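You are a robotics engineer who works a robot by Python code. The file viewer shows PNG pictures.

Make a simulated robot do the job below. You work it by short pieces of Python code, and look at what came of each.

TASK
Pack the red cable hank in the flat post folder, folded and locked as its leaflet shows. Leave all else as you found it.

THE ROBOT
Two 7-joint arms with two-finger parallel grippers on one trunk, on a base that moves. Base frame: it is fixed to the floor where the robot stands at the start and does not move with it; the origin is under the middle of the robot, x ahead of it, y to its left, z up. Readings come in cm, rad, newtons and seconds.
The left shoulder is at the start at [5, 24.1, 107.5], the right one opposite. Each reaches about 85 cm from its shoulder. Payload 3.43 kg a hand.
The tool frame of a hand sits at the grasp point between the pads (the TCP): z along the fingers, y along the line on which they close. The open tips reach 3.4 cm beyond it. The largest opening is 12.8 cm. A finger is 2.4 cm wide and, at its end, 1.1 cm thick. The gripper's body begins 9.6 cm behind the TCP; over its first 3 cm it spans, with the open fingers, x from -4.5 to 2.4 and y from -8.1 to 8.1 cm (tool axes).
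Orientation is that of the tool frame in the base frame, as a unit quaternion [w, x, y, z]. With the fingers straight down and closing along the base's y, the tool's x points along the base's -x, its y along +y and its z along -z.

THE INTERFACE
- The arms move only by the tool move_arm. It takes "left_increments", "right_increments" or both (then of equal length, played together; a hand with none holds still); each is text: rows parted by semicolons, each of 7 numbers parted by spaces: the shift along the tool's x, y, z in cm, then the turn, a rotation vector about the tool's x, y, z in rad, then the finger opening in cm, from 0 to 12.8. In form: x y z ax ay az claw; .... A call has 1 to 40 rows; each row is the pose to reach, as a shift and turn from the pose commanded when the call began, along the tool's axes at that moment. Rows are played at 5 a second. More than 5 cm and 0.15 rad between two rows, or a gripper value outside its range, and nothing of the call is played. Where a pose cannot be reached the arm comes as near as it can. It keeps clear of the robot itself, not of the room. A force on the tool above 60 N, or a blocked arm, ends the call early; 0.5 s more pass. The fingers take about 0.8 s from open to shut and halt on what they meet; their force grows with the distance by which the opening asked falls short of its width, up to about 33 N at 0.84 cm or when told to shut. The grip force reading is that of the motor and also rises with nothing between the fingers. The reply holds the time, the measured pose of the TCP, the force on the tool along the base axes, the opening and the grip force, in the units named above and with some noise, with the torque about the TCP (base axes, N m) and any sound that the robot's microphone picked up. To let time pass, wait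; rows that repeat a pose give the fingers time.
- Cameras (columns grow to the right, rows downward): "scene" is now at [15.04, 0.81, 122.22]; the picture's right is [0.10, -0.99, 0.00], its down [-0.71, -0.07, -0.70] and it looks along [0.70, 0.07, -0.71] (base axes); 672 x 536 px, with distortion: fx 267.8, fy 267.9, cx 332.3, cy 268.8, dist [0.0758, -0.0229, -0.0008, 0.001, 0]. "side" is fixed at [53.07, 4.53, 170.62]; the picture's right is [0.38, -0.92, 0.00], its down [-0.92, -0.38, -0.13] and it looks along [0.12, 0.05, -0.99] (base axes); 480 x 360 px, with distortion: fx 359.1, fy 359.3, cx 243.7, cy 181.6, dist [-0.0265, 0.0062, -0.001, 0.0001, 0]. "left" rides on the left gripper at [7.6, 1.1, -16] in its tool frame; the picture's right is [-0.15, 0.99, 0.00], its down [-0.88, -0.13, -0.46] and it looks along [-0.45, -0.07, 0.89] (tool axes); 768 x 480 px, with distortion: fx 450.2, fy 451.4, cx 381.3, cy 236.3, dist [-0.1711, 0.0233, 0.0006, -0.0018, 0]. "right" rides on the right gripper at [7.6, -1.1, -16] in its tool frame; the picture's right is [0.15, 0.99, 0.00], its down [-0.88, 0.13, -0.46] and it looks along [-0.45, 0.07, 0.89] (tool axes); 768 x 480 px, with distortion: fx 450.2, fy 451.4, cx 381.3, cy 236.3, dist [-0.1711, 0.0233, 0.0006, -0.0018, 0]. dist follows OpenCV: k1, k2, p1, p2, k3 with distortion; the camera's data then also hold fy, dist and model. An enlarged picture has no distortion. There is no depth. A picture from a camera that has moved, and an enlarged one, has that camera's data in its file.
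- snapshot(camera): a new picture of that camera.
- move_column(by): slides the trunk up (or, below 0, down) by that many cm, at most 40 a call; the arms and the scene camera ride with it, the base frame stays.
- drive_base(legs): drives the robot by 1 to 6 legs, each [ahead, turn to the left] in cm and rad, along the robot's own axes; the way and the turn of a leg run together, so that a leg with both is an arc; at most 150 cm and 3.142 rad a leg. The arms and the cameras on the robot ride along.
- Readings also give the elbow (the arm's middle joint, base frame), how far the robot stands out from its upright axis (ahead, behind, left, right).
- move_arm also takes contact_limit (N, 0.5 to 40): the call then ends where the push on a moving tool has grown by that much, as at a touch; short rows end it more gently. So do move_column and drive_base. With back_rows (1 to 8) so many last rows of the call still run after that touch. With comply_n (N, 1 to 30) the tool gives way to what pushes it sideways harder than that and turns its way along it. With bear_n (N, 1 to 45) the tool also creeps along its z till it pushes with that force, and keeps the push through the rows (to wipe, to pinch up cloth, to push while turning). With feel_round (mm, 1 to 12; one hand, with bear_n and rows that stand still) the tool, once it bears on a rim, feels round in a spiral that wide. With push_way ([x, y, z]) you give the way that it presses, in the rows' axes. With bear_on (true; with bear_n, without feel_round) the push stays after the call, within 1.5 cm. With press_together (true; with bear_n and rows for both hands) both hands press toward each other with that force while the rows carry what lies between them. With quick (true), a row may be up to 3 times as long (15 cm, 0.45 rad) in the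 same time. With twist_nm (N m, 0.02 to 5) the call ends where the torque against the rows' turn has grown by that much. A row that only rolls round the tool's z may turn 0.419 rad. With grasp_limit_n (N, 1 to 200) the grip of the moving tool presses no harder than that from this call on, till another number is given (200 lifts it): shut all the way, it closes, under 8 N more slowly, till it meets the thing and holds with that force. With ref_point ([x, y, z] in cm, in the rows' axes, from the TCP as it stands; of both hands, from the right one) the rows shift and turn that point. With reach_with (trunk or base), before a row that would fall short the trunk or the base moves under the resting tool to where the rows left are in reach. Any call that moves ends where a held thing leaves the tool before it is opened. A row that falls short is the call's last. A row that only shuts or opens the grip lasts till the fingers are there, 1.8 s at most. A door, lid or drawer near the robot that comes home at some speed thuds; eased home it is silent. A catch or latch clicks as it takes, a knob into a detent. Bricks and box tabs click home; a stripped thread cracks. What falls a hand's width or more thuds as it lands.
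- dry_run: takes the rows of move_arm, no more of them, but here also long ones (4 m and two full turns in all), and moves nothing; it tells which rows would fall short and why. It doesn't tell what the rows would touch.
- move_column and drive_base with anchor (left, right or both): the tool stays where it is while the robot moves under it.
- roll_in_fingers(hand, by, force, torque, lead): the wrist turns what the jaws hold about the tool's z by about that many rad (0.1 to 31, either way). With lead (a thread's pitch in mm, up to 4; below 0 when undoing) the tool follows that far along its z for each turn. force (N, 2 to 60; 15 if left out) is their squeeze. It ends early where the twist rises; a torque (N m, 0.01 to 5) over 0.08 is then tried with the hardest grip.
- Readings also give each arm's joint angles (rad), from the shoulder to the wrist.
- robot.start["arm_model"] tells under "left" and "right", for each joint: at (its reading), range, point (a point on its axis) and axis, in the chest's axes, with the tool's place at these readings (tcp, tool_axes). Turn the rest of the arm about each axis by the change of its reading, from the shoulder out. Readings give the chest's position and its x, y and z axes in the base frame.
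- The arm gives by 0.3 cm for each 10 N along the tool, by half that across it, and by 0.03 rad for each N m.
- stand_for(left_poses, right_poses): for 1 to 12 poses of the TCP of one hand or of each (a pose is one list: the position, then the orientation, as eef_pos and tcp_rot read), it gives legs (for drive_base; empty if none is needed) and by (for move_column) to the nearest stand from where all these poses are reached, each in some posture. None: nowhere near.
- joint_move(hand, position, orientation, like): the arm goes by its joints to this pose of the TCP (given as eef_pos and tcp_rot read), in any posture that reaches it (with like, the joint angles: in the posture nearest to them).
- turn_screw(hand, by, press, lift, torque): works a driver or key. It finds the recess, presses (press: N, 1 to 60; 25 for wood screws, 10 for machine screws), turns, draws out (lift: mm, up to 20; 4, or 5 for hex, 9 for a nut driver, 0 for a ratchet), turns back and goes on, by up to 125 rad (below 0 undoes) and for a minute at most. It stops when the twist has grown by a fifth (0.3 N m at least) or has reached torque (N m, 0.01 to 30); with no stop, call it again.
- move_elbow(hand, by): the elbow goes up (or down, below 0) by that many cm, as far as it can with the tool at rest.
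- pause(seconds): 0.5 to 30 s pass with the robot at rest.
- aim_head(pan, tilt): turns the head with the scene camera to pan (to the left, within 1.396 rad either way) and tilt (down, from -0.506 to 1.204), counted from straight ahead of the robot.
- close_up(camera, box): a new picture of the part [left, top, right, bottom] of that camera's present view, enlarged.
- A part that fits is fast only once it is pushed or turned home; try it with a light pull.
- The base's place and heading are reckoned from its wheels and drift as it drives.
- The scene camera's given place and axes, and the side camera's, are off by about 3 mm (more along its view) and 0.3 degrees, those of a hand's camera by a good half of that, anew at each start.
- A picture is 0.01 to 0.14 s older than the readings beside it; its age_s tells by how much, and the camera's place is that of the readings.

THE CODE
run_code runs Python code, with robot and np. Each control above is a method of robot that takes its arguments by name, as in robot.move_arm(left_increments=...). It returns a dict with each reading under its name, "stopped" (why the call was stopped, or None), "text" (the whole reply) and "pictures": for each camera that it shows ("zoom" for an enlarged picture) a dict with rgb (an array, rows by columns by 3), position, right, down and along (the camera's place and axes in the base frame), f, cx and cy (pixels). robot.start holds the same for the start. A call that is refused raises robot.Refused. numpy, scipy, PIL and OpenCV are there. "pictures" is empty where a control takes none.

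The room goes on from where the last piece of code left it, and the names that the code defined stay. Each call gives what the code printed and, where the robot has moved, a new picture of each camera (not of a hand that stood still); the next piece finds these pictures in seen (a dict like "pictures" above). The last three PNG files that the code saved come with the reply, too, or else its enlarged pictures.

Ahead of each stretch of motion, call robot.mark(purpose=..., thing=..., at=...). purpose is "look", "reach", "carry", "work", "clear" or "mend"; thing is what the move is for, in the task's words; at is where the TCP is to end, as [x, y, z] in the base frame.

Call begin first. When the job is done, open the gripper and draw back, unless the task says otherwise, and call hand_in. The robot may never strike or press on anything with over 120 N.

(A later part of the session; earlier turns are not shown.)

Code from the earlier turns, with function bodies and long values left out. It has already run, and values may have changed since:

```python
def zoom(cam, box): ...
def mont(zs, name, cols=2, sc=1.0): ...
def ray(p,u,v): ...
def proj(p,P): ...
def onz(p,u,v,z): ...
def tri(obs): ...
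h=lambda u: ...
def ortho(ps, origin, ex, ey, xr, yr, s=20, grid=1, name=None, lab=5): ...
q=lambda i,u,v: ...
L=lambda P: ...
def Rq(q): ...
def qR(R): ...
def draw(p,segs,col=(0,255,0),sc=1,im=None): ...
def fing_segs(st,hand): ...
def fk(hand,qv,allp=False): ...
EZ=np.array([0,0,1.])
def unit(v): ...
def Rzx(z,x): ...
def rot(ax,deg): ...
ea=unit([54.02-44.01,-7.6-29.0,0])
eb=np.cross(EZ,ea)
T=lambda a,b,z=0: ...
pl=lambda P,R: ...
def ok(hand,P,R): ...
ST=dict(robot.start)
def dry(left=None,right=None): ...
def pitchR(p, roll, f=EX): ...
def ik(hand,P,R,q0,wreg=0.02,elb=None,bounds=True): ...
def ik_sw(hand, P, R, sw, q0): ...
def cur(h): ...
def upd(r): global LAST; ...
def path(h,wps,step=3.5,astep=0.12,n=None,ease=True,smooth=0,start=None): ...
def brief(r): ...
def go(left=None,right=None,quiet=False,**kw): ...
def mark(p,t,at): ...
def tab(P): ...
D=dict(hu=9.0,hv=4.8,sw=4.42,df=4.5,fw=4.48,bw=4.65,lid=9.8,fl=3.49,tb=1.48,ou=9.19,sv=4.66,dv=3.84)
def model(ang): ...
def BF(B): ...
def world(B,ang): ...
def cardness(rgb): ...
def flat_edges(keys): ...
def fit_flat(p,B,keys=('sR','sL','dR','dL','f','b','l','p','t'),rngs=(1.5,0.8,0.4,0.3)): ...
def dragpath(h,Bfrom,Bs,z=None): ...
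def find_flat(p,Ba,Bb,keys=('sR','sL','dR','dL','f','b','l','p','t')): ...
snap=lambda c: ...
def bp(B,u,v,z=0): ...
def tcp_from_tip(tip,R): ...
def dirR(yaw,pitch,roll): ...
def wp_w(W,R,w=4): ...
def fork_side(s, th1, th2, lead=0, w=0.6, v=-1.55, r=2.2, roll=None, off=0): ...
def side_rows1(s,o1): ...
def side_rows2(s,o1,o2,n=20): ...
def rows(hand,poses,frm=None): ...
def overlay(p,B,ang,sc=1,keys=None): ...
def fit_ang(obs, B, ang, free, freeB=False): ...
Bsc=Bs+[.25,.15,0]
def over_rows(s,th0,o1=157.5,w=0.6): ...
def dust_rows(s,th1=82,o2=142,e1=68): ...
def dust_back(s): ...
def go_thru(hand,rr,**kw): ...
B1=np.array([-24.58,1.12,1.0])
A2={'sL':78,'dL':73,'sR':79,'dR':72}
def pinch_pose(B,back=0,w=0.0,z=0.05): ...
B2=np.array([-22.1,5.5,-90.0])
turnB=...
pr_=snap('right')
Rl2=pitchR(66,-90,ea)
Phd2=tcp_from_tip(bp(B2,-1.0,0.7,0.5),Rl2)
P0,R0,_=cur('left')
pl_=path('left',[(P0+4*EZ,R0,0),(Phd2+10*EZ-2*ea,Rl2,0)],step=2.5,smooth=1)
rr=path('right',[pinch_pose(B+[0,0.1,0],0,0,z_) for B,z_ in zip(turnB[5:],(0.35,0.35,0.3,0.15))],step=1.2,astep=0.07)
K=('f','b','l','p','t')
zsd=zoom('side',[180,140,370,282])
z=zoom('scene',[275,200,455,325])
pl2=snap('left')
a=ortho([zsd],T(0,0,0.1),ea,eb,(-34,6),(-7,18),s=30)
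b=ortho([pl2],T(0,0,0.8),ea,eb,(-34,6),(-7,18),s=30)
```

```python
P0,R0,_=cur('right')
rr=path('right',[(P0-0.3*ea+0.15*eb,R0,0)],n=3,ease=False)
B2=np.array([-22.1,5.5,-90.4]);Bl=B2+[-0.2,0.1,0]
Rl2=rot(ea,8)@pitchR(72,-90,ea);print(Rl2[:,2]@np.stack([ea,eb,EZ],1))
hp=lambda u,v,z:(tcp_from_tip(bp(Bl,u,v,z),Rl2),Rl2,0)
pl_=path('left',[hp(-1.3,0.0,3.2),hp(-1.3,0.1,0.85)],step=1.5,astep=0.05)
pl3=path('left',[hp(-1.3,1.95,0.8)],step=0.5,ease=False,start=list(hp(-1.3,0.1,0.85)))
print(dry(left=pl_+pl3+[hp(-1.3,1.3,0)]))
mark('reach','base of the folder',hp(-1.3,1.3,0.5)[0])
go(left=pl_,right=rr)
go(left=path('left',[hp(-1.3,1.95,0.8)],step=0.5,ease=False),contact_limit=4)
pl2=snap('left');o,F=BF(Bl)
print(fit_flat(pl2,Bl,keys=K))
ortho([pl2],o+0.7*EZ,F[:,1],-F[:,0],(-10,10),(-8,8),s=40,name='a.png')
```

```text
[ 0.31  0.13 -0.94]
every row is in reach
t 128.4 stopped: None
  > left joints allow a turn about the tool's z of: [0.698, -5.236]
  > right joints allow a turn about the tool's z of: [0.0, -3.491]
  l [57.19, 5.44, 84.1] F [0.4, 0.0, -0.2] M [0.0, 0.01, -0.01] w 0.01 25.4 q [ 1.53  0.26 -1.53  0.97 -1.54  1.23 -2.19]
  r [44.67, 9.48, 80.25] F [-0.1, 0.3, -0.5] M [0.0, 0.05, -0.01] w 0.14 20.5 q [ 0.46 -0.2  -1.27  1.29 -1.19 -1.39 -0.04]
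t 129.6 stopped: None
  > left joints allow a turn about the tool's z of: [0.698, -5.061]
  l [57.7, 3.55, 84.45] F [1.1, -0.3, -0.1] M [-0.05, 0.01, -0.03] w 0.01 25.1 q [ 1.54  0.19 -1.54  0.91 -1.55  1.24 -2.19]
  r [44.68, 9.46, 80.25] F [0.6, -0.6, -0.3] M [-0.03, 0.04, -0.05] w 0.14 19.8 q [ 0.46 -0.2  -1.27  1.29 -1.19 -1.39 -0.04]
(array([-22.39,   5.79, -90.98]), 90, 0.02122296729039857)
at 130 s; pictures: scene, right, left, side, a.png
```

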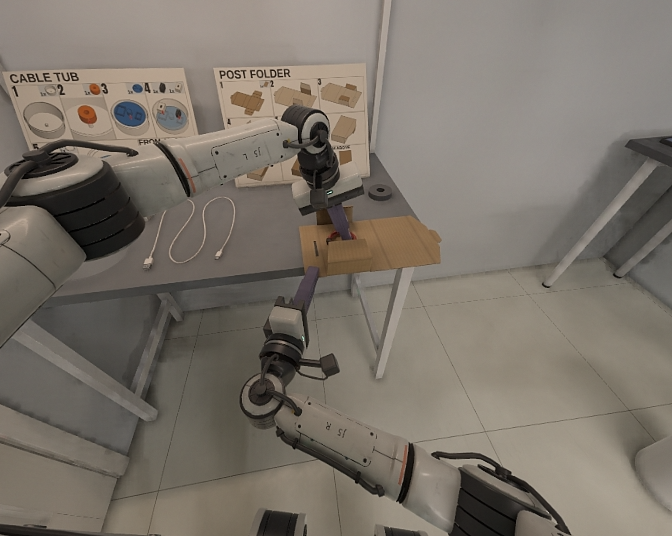

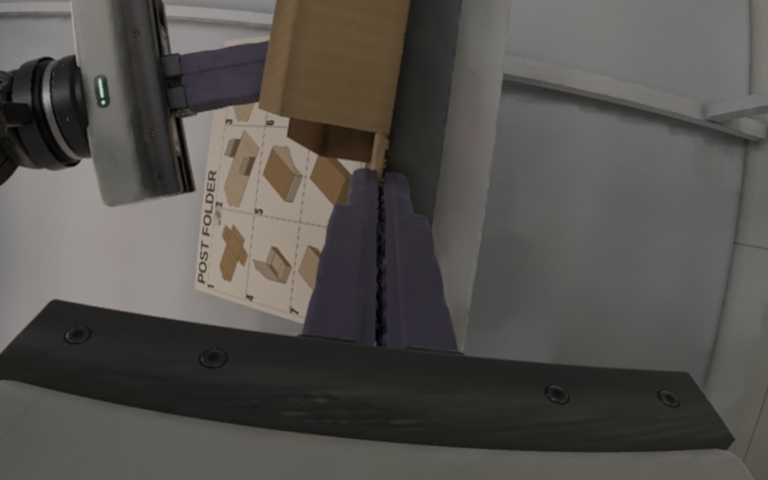

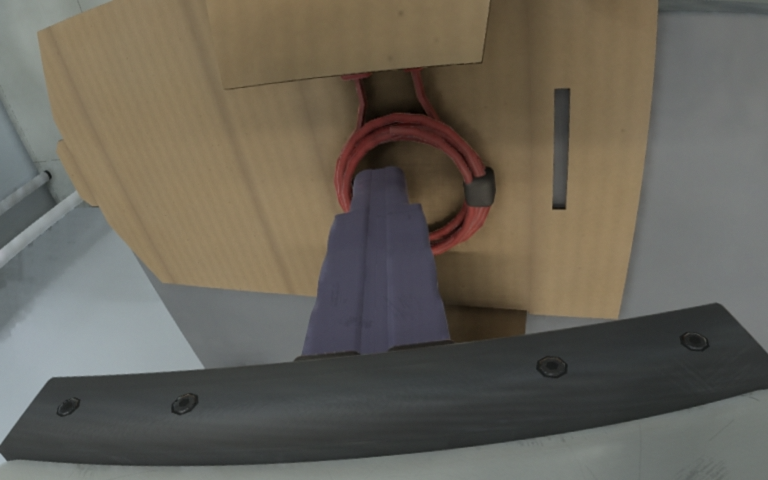

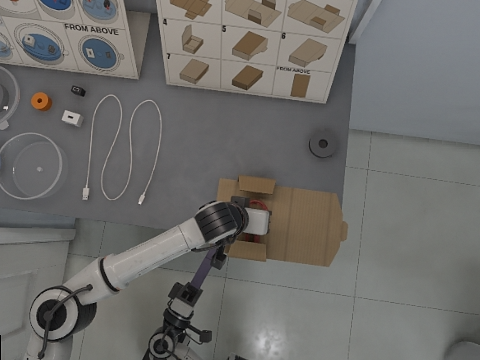

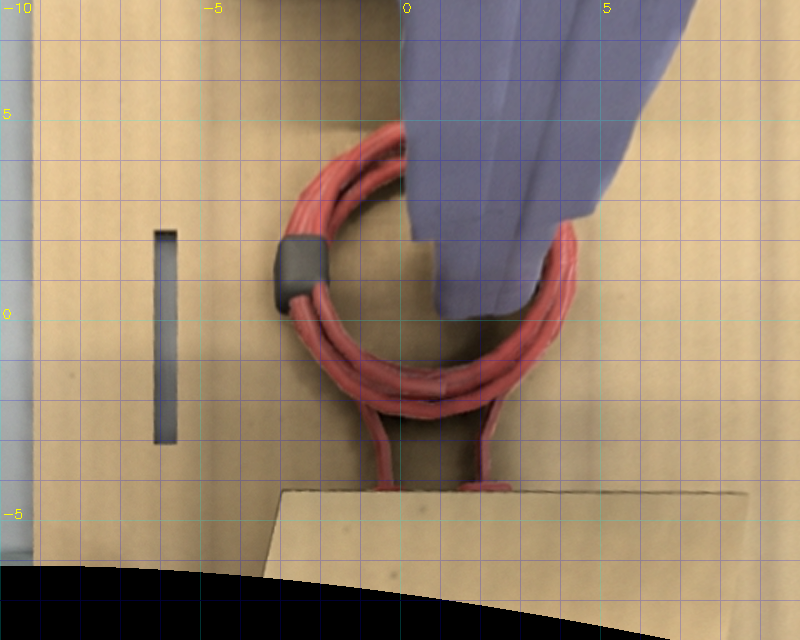

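```python
mark('work','base of the folder',hp(-1.2,1.0,0.5)[0])
go(left=path('left',[hp(-1.2,1.0,0.7)],n=3,ease=False))
go(left=[tuple(cur('left'))]*6,bear_n=12,bear_on=True)
zsd=zoom('side',[180,140,370,282]);z=zoom('scene',[275,200,455,325]);pl2=snap('left')
for p in (zsd,z,pl2): print(fit_flat(p,B2,keys=K))
def cam_dir(B): o,F=BF(B);return -F[:,0]
def tabpose(v,z,ro,w,u=-1.0,r0=90):
    R=pitchR(0,r0-ro,cam_dir(B2));return (tcp_from_tip(bp(B2,u,v,z),R),R,w)
VT=D['hv']+D['bw']+D['lid']+D['fl'];print(VT)
P0,R0,_=cur('right')
for r0 in (90,-90):
    wps=[(P0,R0,2.2),(P0-4*R0[:,2],R0,2.2),tabpose(10,0,90 if r0==90 else 0,2.2,u=11.5,r0=r0),tabpose(VT+1.9,0,0,2.2,u=9,r0=r0),tabpose(VT+1.9,0,0,2.2,r0=r0),tabpose(VT,1.9,110,2.2,r0=r0),tabpose(VT-3,1.4,90,2.2,r0=r0),tabpose(VT-3,3,90,5,u=12,r0=r0),tabpose(0,-2,90,12.8,u=12,r0=r0),tabpose(0,-2,90,12.8,u=6.3,r0=r0),tabpose(0,0.5,90,12.8,u=6.3,r0=r0)]
    print(r0,dry(right=wps))
```

```text
t 130.6 stopped: None
  > left joints allow a turn about the tool's z of: [0.698, -5.061]
  l [57.14, 4.43, 83.98] F [0.0, -0.4, -0.4] M [-0.02, -0.01, 0.0] w 0.01 24.9 q [ 1.53  0.23 -1.54  0.96 -1.56  1.23 -2.17]
  r [44.67, 9.48, 80.25] F [-0.2, -0.8, -0.8] M [-0.01, 0.04, 0.0] w 0.14 20.8 q [ 0.46 -0.2  -1.27  1.29 -1.19 -1.39 -0.04]
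t 132.0 stopped: None
  > left joints allow a turn about the tool's z of: [0.698, -5.061]
  l [57.41, 4.29, 83.72] F [-5.0, 4.6, 10.5] M [0.14, 0.21, -0.04] w 0.01 24.9 q [ 1.53  0.21 -1.54  0.93 -1.56  1.23 -2.19]
  r [44.76, 9.35, 80.19] F [2.3, -1.7, -3.4] M [0.07, 0.12, 0.01] w 0.14 20.0 q [ 0.46 -0.2  -1.27  1.29 -1.18 -1.39 -0.04]
(array([-21.94,   5.32, -90.32]), 161, 0.012404130002374168)
(array([-21.63,   5.62, -90.69]), 129, 0.02374245807947544)
(array([-22.21,   5.8 , -90.37]), 93, 0.004694085589512927)
22.740000000000002
90 every row is in reach
-90 every row is in reach
at 132 s; pictures: scene, left, side, 364_zoom.png, 365_zoom.png
```

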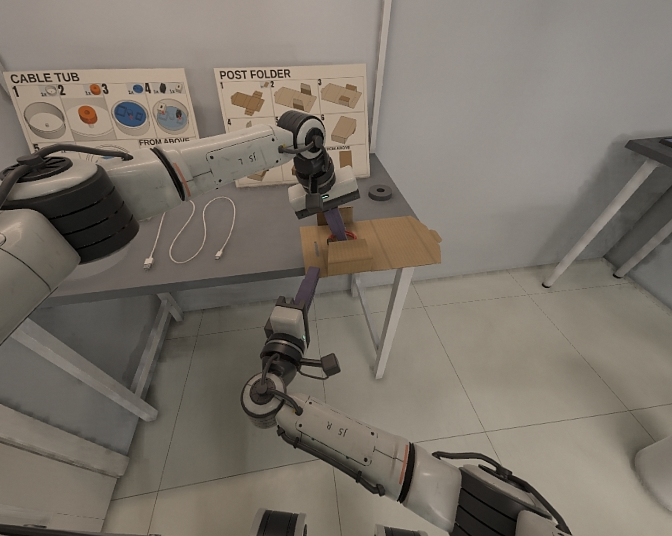

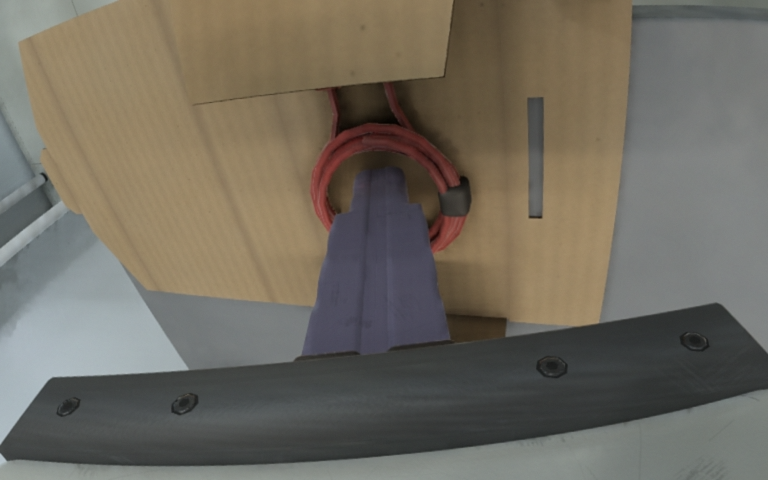

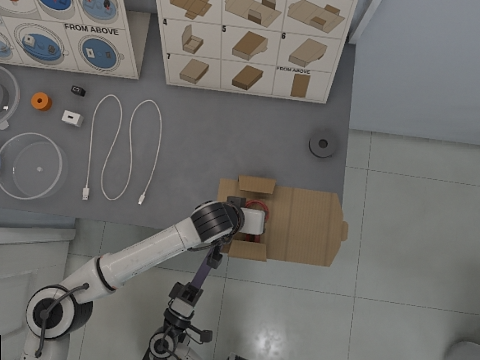

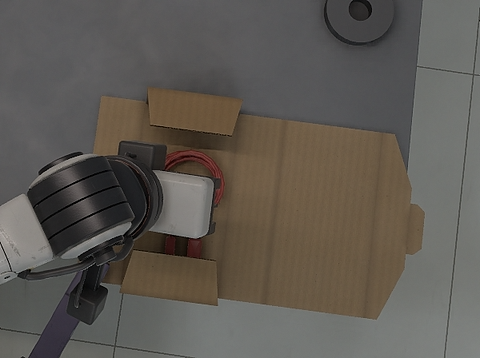

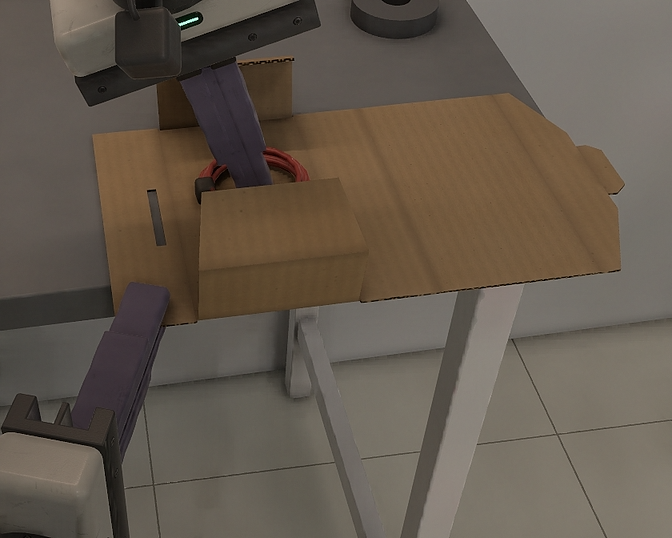

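```python
B2=np.array([-21.95,5.55,-90.35])
def tabpose(v,z,ro,w,u=-1.0):
    R=pitchR(0,-90-ro,cam_dir(B2));return (tcp_from_tip(bp(B2,u,v,z),R),R,w)
P0,R0,_=cur('right')
mark('clear','front panel of the folder',P0-4*R0[:,2])
go(right=[(P0,R0,2.2)]*3,quiet=True)
wps=[(P0-5.5*R0[:,2],R0,2.2),tabpose(-2,0,0,2.2,u=13),tabpose(12,0,0,2.2,u=12.5),tabpose(VT+2.2,0,0,2.2,u=11),tabpose(VT+2.2,0,0,2.2,u=4.5)]
rr=path('right',wps,step=2.6,smooth=1)
print(dry(right=rr))
mark('reach','tab of the folder',tabpose(VT+1.7,0,0,2.2)[0])
go(right=rr)
go(right=path('right',[tabpose(VT+1.9,0,0,2.2)],step=1.4))
zsd=zoom('side',[315,205,385,258]);z=zoom('scene',[405,210,485,274]);pr_=zoom('right',[280,90,500,230])
fs=fing_segs(ST,'right')
mont([draw(p,fs,(255,0,0),im=overlay(p,B2,{},keys=('p','t'),sc=s),sc=s) for p,s in ((zsd,1.5),(z,1),(pr_,1))],'a.png')
print((cur('right')[0]+3.4*cur('right')[1][:,2]-BF(B2)[0])@BF(B2)[1])
```

```text
every row is in reach
t 139.3 stopped: None
  > right joints allow a turn about the tool's z of: [5.76, -3.84]
  l [57.43, 4.17, 83.66] F [-1.5, 2.8, 10.4] M [0.07, 0.13, 0.0] w 0.01 25.1 q [ 1.52  0.22 -1.54  0.94 -1.56  1.22 -2.18]
  r [55.27, -22.13, 80.56] F [0.0, -0.3, -0.1] M [0.01, -0.03, 0.01] w 2.24 0.1 q [ 0.62  0.87 -1.18  1.66 -1.12 -0.58  0.58]
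t 141.0 stopped: None
  > right joints allow a turn about the tool's z of: [5.934, -4.189]
  l [57.44, 4.16, 83.66] F [-1.3, 2.8, 10.8] M [0.1, 0.12, -0.06] w 0.01 25.3 q [ 1.52  0.22 -1.54  0.94 -1.56  1.22 -2.18]
  r [60.78, -20.46, 80.17] F [0.2, 0.3, -0.4] M [0.01, -0.01, -0.02] w 2.24 0.1 q [ 0.72  0.71 -1.18  1.43 -1.17 -0.5   0.64]
[-1.11 24.54  0.03]
at 141 s; pictures: scene, right, side, a.png
```

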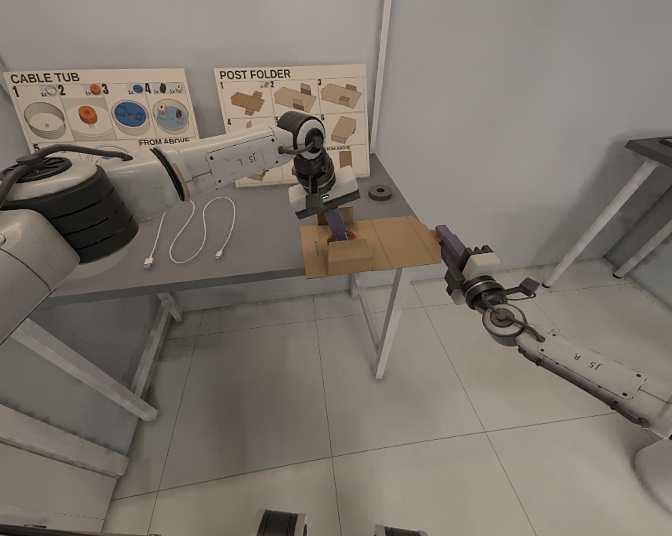

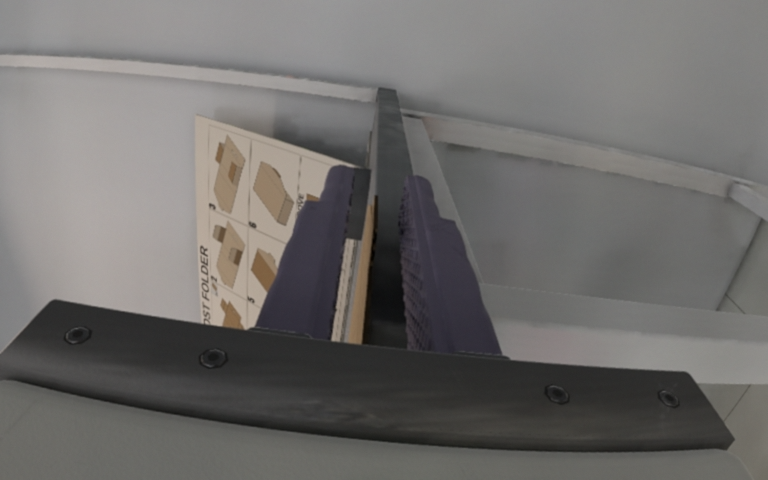

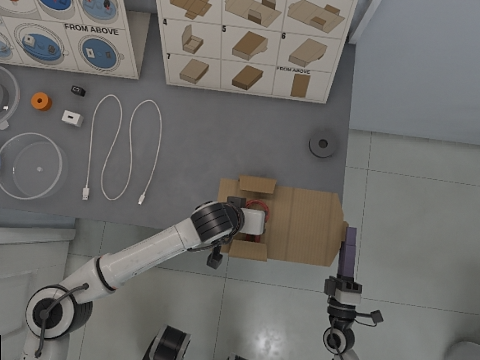

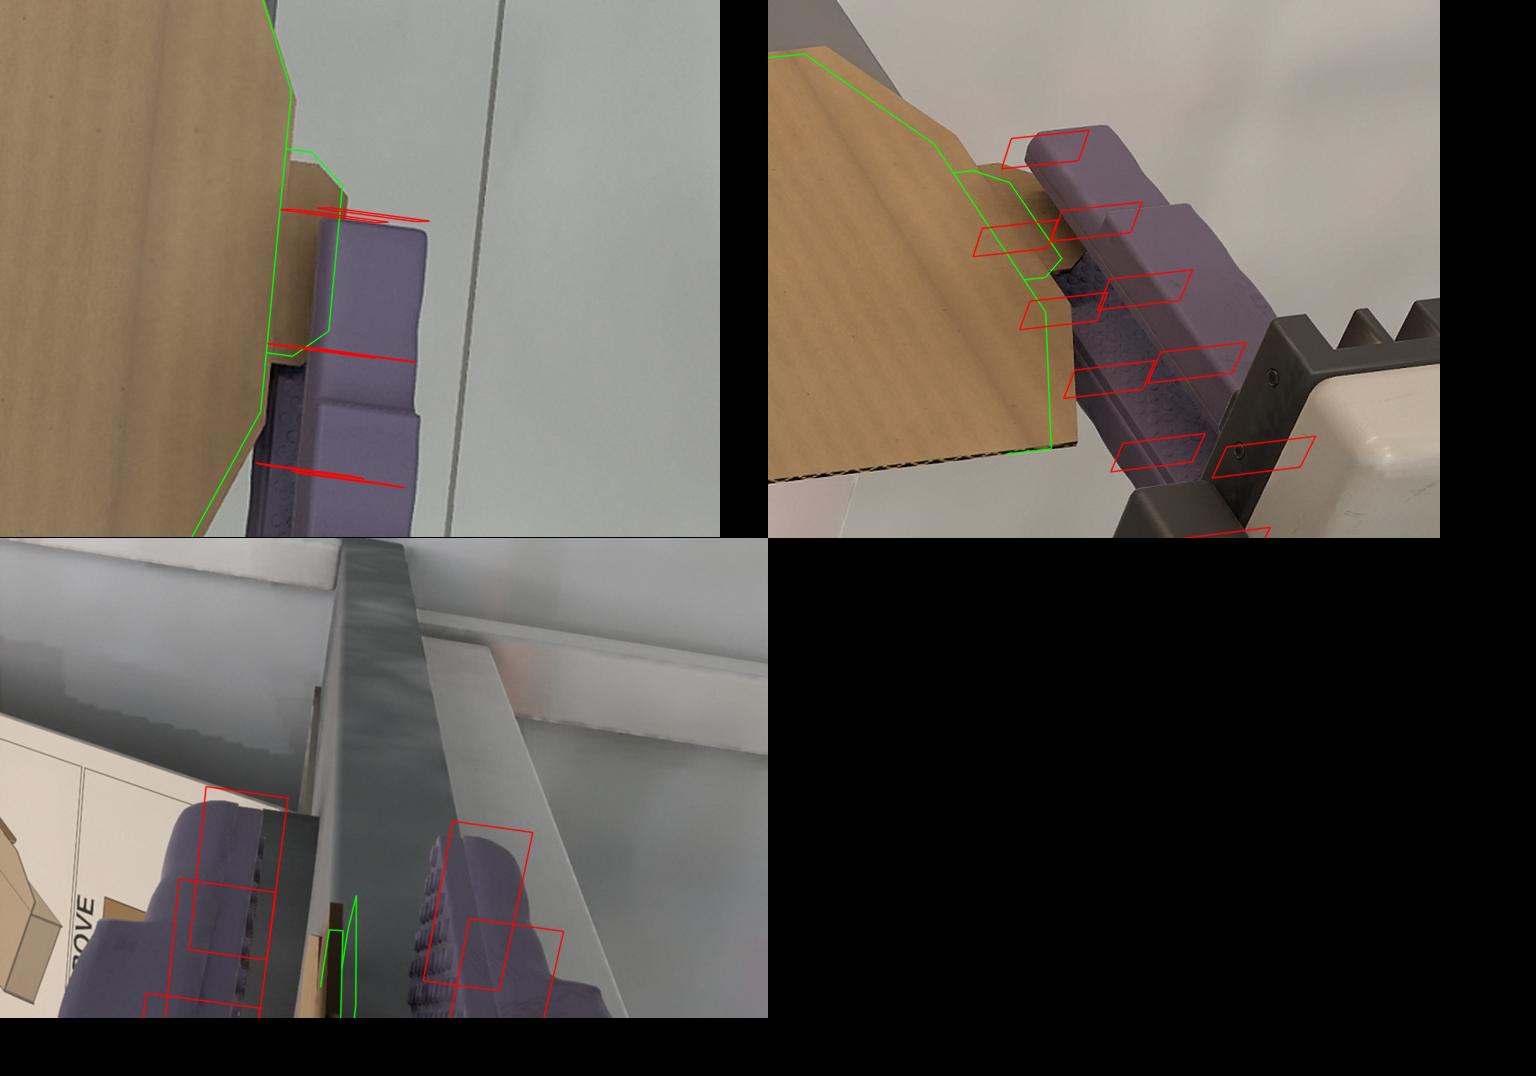

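```python
VC=VT+0.08
def tabfork(phi,w=0.4,rho=0.45):
    d=min(phi*0.5,17);t=np.radians(phi-d);f=np.radians(phi)
    e1=np.array([np.cos(f),np.sin(f)]);e2=np.array([-np.sin(f),np.cos(f)])
    c=rho*np.array([np.cos(t),np.sin(t)])+0.075*np.array([-np.sin(t),np.cos(t)])+1.2*e1-w/2*e2
    return tabpose(VC+c[0],c[1]+0.1,phi,w)
rr=[tabfork(0)]*4+[tabfork(p) for p in np.linspace(0,90,14)[1:]]
print(dry(right=rr))
mark('work','tab of the folder',rr[-1][0])
go_thru('right',rr)
zsd=zoom('side',[315,205,385,258]);z=zoom('scene',[405,205,485,269]);pr_=zoom('right',[280,90,500,230]);pl2=zoom('left',[0,90,200,250])
fs=fing_segs(ST,'right')
mont([overlay(p,B2,{'t':73},keys=('p','t'),sc=s) for p,s in ((zsd,1.5),(z,1),(pr_,1),(pl2,1))],'a.png')
print((cur('right')[0]+3.4*cur('right')[1][:,2]-BF(B2)[0])@BF(B2)[1])
```

```text
every row is in reach
t 145.2 stopped: None
  > right joints allow a turn about the tool's z of: [6.283, -2.618]
  l [57.45, 4.14, 83.66] F [-2.2, 2.1, 11.3] M [0.09, 0.11, -0.05] w 0.01 25.3 q [ 1.52  0.21 -1.54  0.94 -1.56  1.22 -2.18]
  r [60.3, -19.17, 81.77] F [0.6, -0.4, 0.6] M [-0.01, 0.01, -0.05] w 0.49 2.0 q [ 0.98  0.76 -1.55  1.5  -0.99 -0.68 -0.89]
[-0.98 23.16  1.64]
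at 145 s; pictures: scene, right, side, a.png
```

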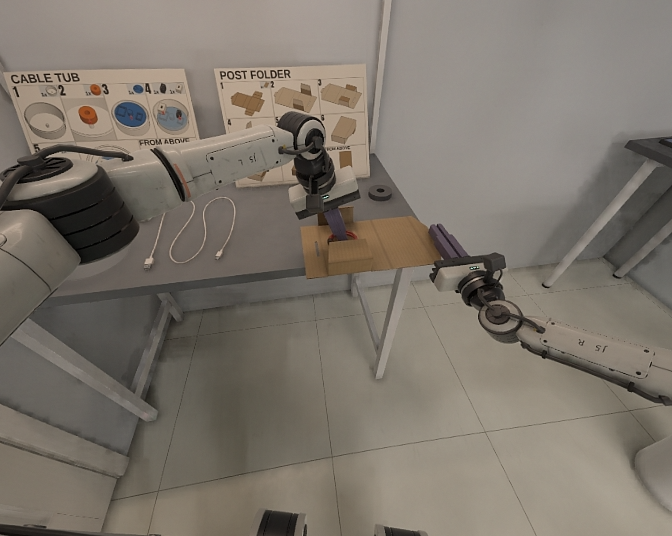

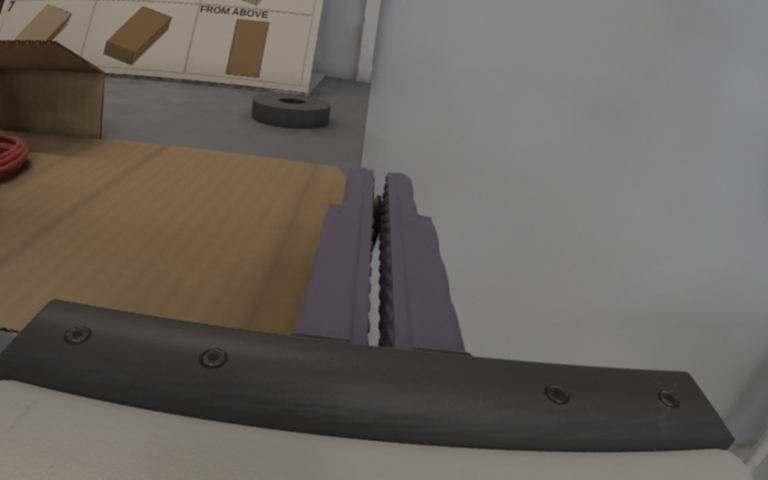

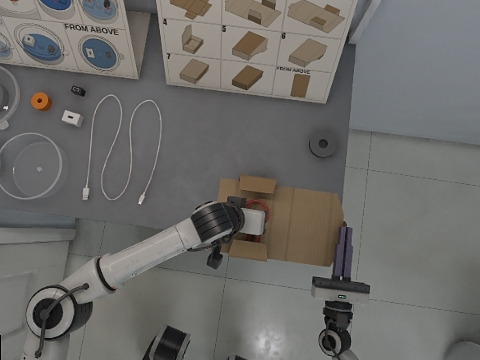

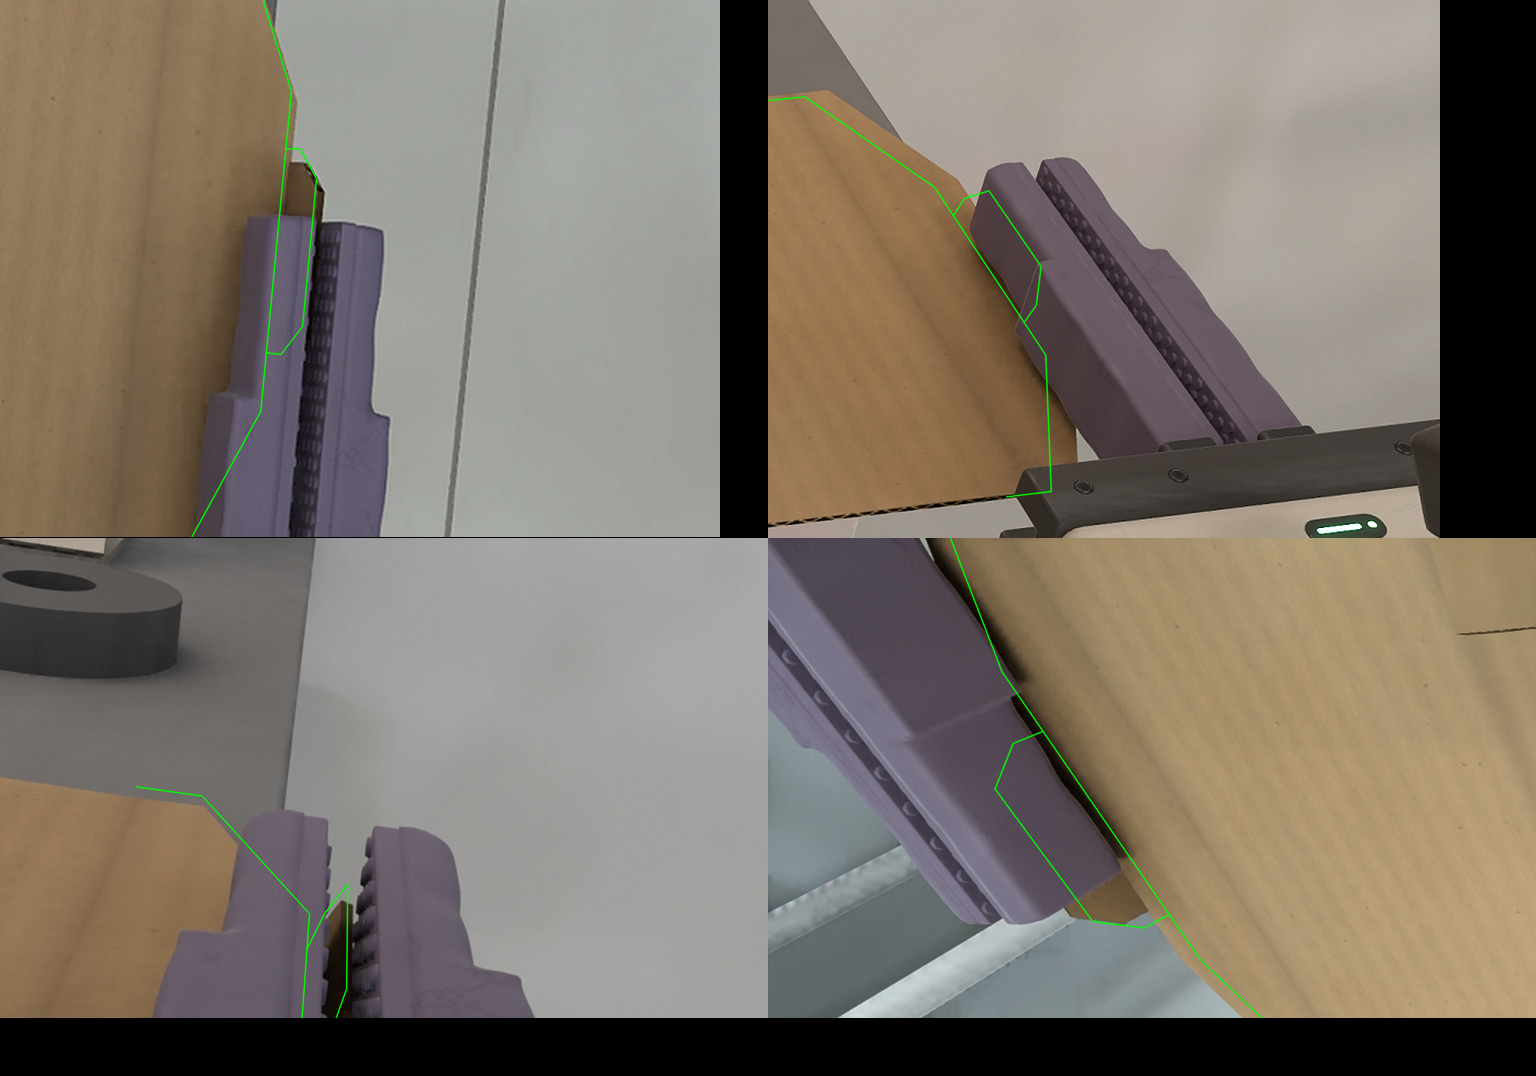

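```python
rr=[tabpose(23.16,1.66,90,1.3)]*3+[tabpose(v,z_,90,1.3) for v,z_ in ((22.8,1.75),(22.4,1.9),(22.0,2.0),(21.65,2.0),(21.35,1.9),(21.1,1.8),(20.95,1.7))]
go_thru('right',rr,contact_limit=10)
if LAST['stopped'] is None:
    go(right=[tabpose(20.9,z_,90,1.3) for z_ in (1.6,1.5,1.4,1.3,1.2,1.1,1.05,1.05)],contact_limit=4)
zsd=zoom('side',[315,205,385,258]);z=zoom('scene',[405,205,485,269]);pr_=zoom('right',[280,90,500,230]);pl2=zoom('left',[0,90,200,250])
mont([overlay(p,B2,{'t':173},keys=(),sc=s) for p,s in ((zsd,1.5),(z,1),(pr_,1),(pl2,1))],'a.png')
print((cur('right')[0]+3.4*cur('right')[1][:,2]-BF(B2)[0])@BF(B2)[1])
```

```text
t 147.5 stopped: None
  > right joints allow a turn about the tool's z of: [6.283, -2.443]
  l [57.45, 4.13, 83.66] F [-2.3, 2.8, 11.7] M [0.08, 0.14, -0.03] w 0.01 25.1 q [ 1.52  0.21 -1.54  0.94 -1.56  1.22 -2.18]
  r [59.72, -17.08, 81.95] F [0.6, 0.5, 0.7] M [-0.03, -0.05, -0.02] w 1.28 0.6 q [ 0.98  0.73 -1.55  1.53 -0.92 -0.71 -0.98]
t 149.2 stopped: stopped in row 6 (right hand): the force on the tool changed by as much as was asked; the commanded pose now lies on the row's line, as far along as the tool got
  > right joints allow a turn about the tool's z of: [6.283, -2.443]
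  > stopped in row 6 (right hand): the force on the tool changed by as much as was asked; the commanded pose now lies on the row's line, as far along as the tool got
  l [57.45, 4.13, 83.66] F [-2.4, 2.9, 11.8] M [0.05, 0.14, 0.0] w 0.01 25.7 q [ 1.52  0.21 -1.54  0.94 -1.56  1.22 -2.18]
  r [59.69, -16.91, 81.6] F [-1.7, -0.8, 1.3] M [-0.02, -0.05, 0.02] w 1.28 0.4 q [ 0.99  0.72 -1.57  1.52 -0.93 -0.73 -0.95]
[-0.97 20.82  1.45]
at 149 s; pictures: scene, right, side, a.png
```

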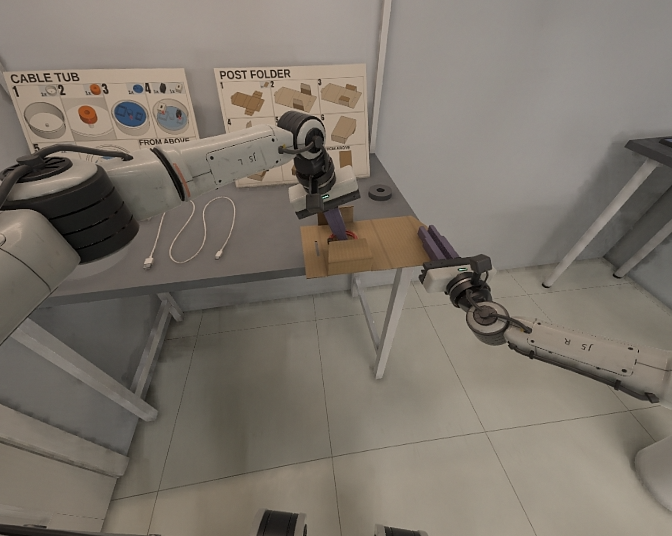

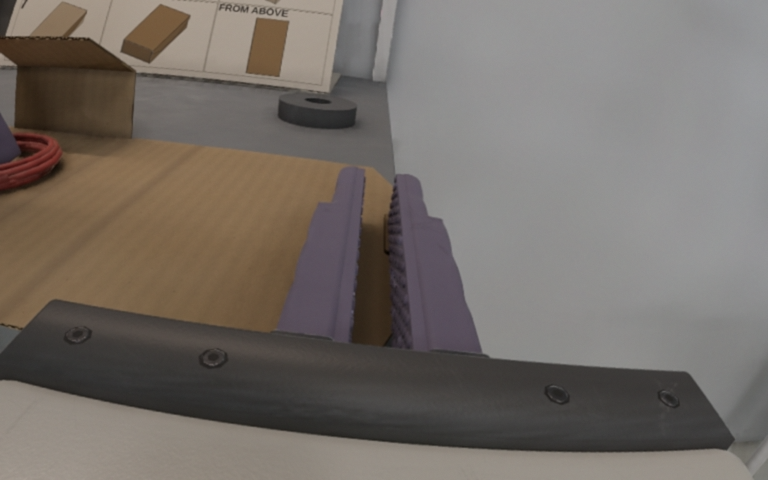

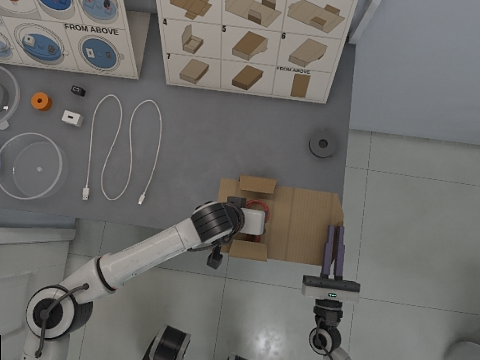

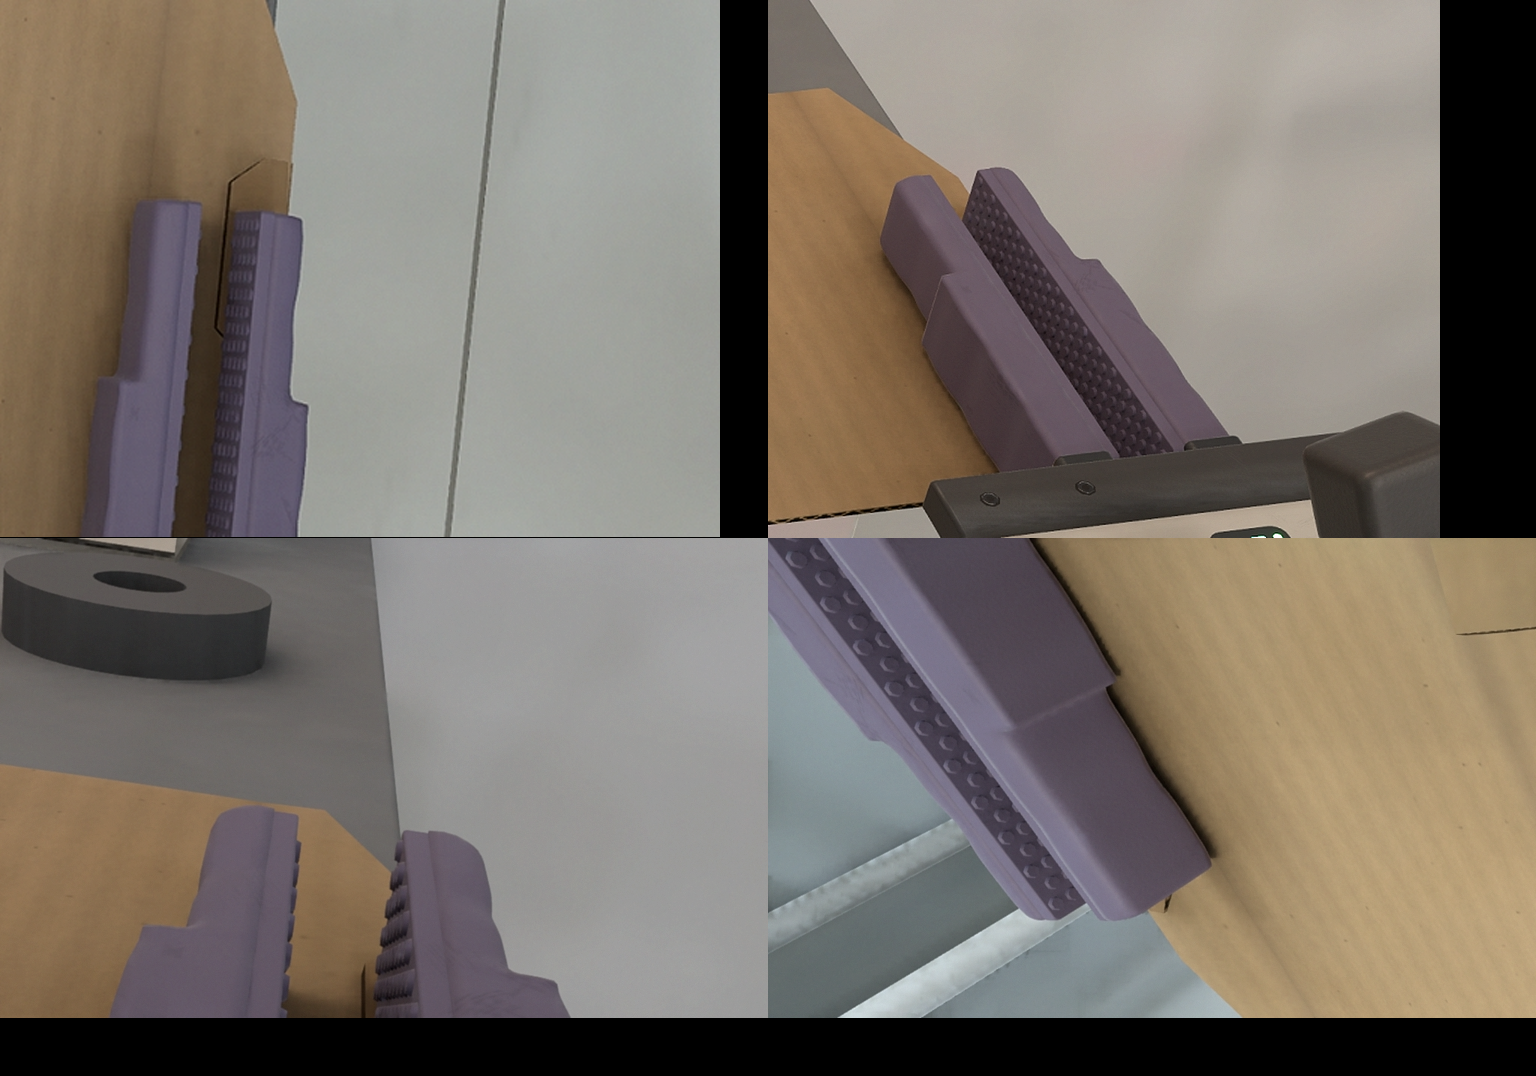

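```python
rr=path('right',[tabpose(21.1,3.4,90,1.6),tabpose(21.1,3.4,90,4,u=5)],step=1.2,smooth=1)
mark('clear','tab of the folder',rr[-1][0])
go(right=rr)
zsd=zoom('side',[315,205,385,258]);z=zoom('scene',[405,205,485,269]);pr_=zoom('right',[280,90,500,230]);pl2=zoom('left',[0,90,200,250])
mont([overlay(p,B2,{'t':90},keys=('t',),sc=s) for p,s in ((zsd,1.5),(z,1),(pr_,1),(pl2,1))],'a.png')
```

```text
t 151.2 stopped: None
  > right joints allow a turn about the tool's z of: [6.283, -2.443]
  l [57.46, 4.13, 83.66] F [-1.9, 2.2, 11.7] M [0.1, 0.14, 0.01] w 0.01 25.3 q [ 1.52  0.21 -1.54  0.94 -1.56  1.22 -2.18]
  r [54.11, -18.73, 83.66] F [0.7, -0.5, 0.8] M [0.0, 0.0, -0.02] w 3.87 0.1 q [ 0.95  0.9  -1.57  1.8  -0.89 -0.81 -1.05]
at 151 s; pictures: scene, right, side, a.png
```

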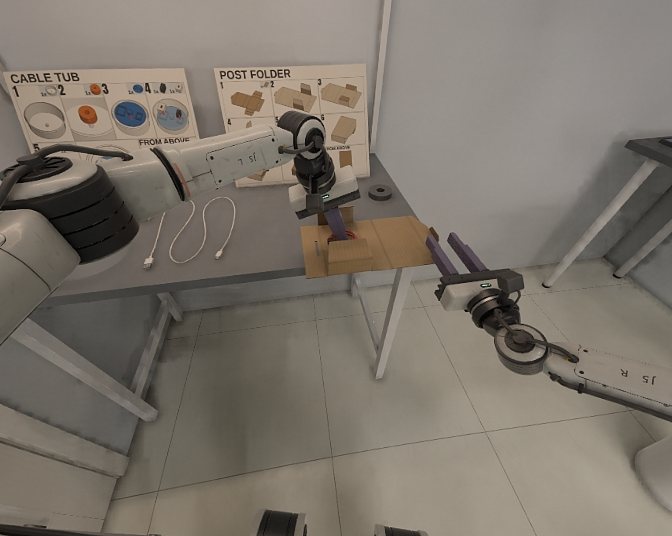

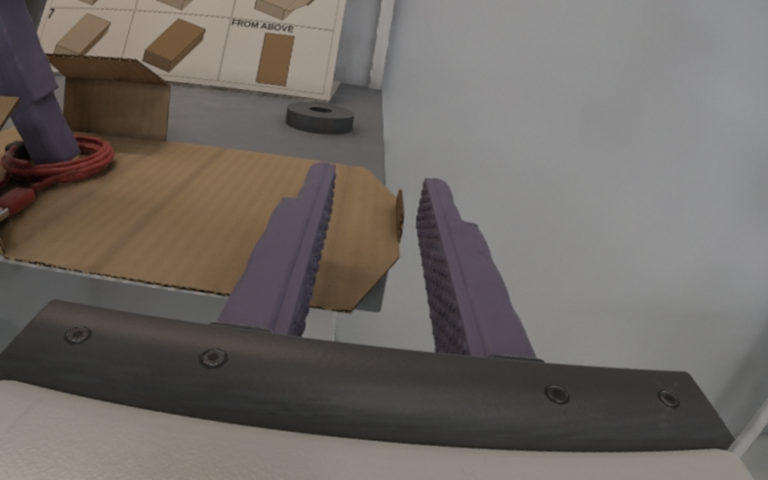

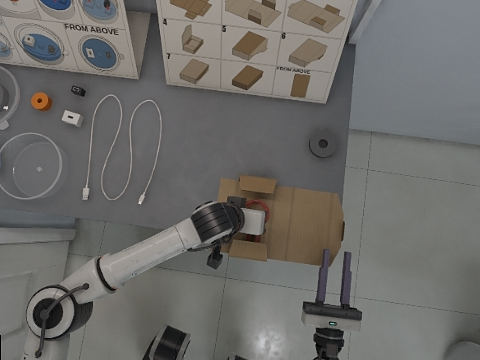

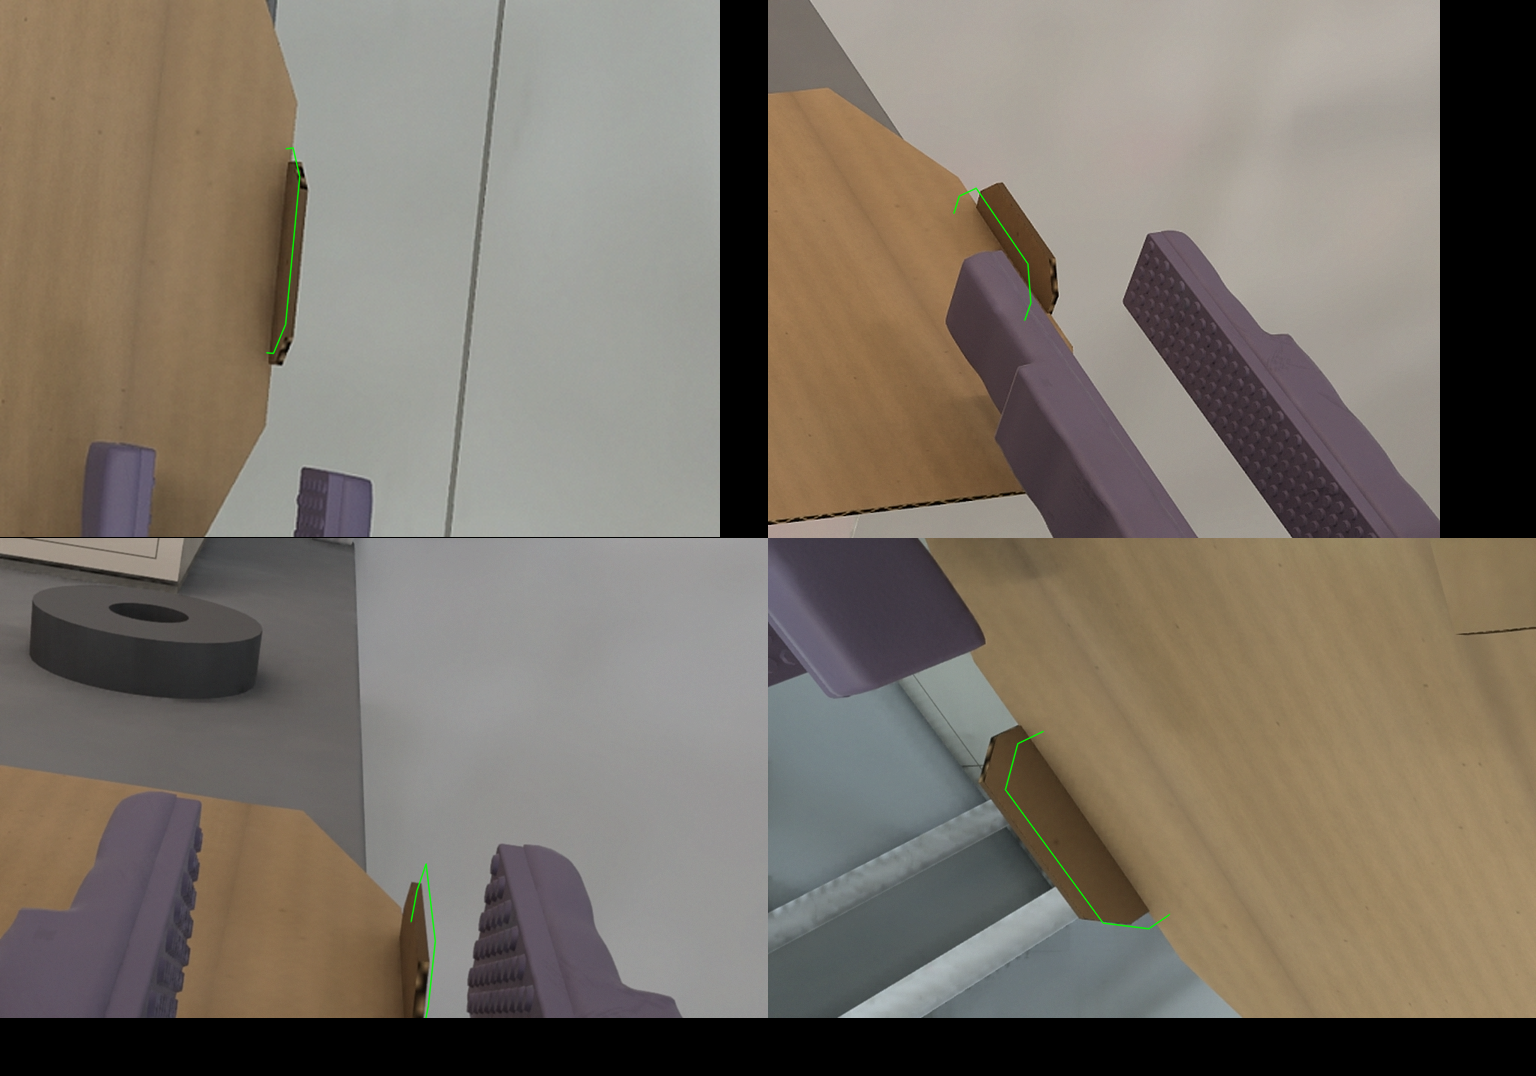

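```python
wps=[tabpose(18,2.5,90,7,u=12),tabpose(6,-1.5,90,12.8,u=12.3),tabpose(0,-2.1,90,12.8,u=10.5),tabpose(0,-2.1,90,12.8,u=7.2)]
rr=path('right',wps,step=2.2,smooth=1)
print(dry(right=rr+[tabpose(0,0.6,90,12.8,u=6.3)]))
mark('reach','front and back walls of the folder',tabpose(0,-2,90,12.8,u=6.3)[0])
go(right=rr)
go(right=path('right',[tabpose(0,-1.6,90,12.8,u=6.35)],n=3,ease=False),contact_limit=5)
A2={'sL':78,'dL':73,'sR':80,'dR':77,'t':89}
zsd=zoom('side',[200,205,310,290]);z=zoom('scene',[290,215,410,310]);pr_=snap('right')
fs=fing_segs(ST,'right')
mont([draw(p,fs,(255,0,0),im=overlay(p,B2,A2,keys=('f','b','sR'),sc=s),sc=s) for p,s in ((zsd,1.5),(z,1),(pr_,1))],'a.png')
print((cur('right')[0]+3.4*cur('right')[1][:,2]-BF(B2)[0])@BF(B2)[1])
```

```text
every row is in reach
t 154.8 stopped: None
  > right joints allow a turn about the tool's z of: [4.712, -2.269]
  l [57.46, 4.13, 83.66] F [-1.4, 3.4, 11.7] M [0.09, 0.17, -0.02] w 0.01 24.9 q [ 1.52  0.21 -1.54  0.94 -1.56  1.22 -2.18]
  r [46.43, 1.05, 77.91] F [-0.4, 1.1, -0.7] M [-0.02, -0.02, 0.01] w 12.81 0.1 q [ 0.77  0.36 -1.64  1.68 -0.9  -1.2  -1.32]
t 155.8 stopped: None
  > right joints allow a turn about the tool's z of: [4.538, -2.269]
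  l [57.46, 4.13, 83.66] F [-1.8, 2.5, 11.5] M [0.12, 0.12, -0.03] w 0.01 25.1 q [ 1.52  0.21 -1.54  0.94 -1.56  1.22 -2.18]
  r [47.19, 1.22, 78.69] F [-0.8, -0.3, -0.9] M [-0.01, 0.01, -0.01] w 12.81 0.0 q [ 0.79  0.36 -1.63  1.68 -0.87 -1.17 -1.33]
[ 6.43  0.06 -1.47]
at 156 s; pictures: scene, right, side, a.png
```

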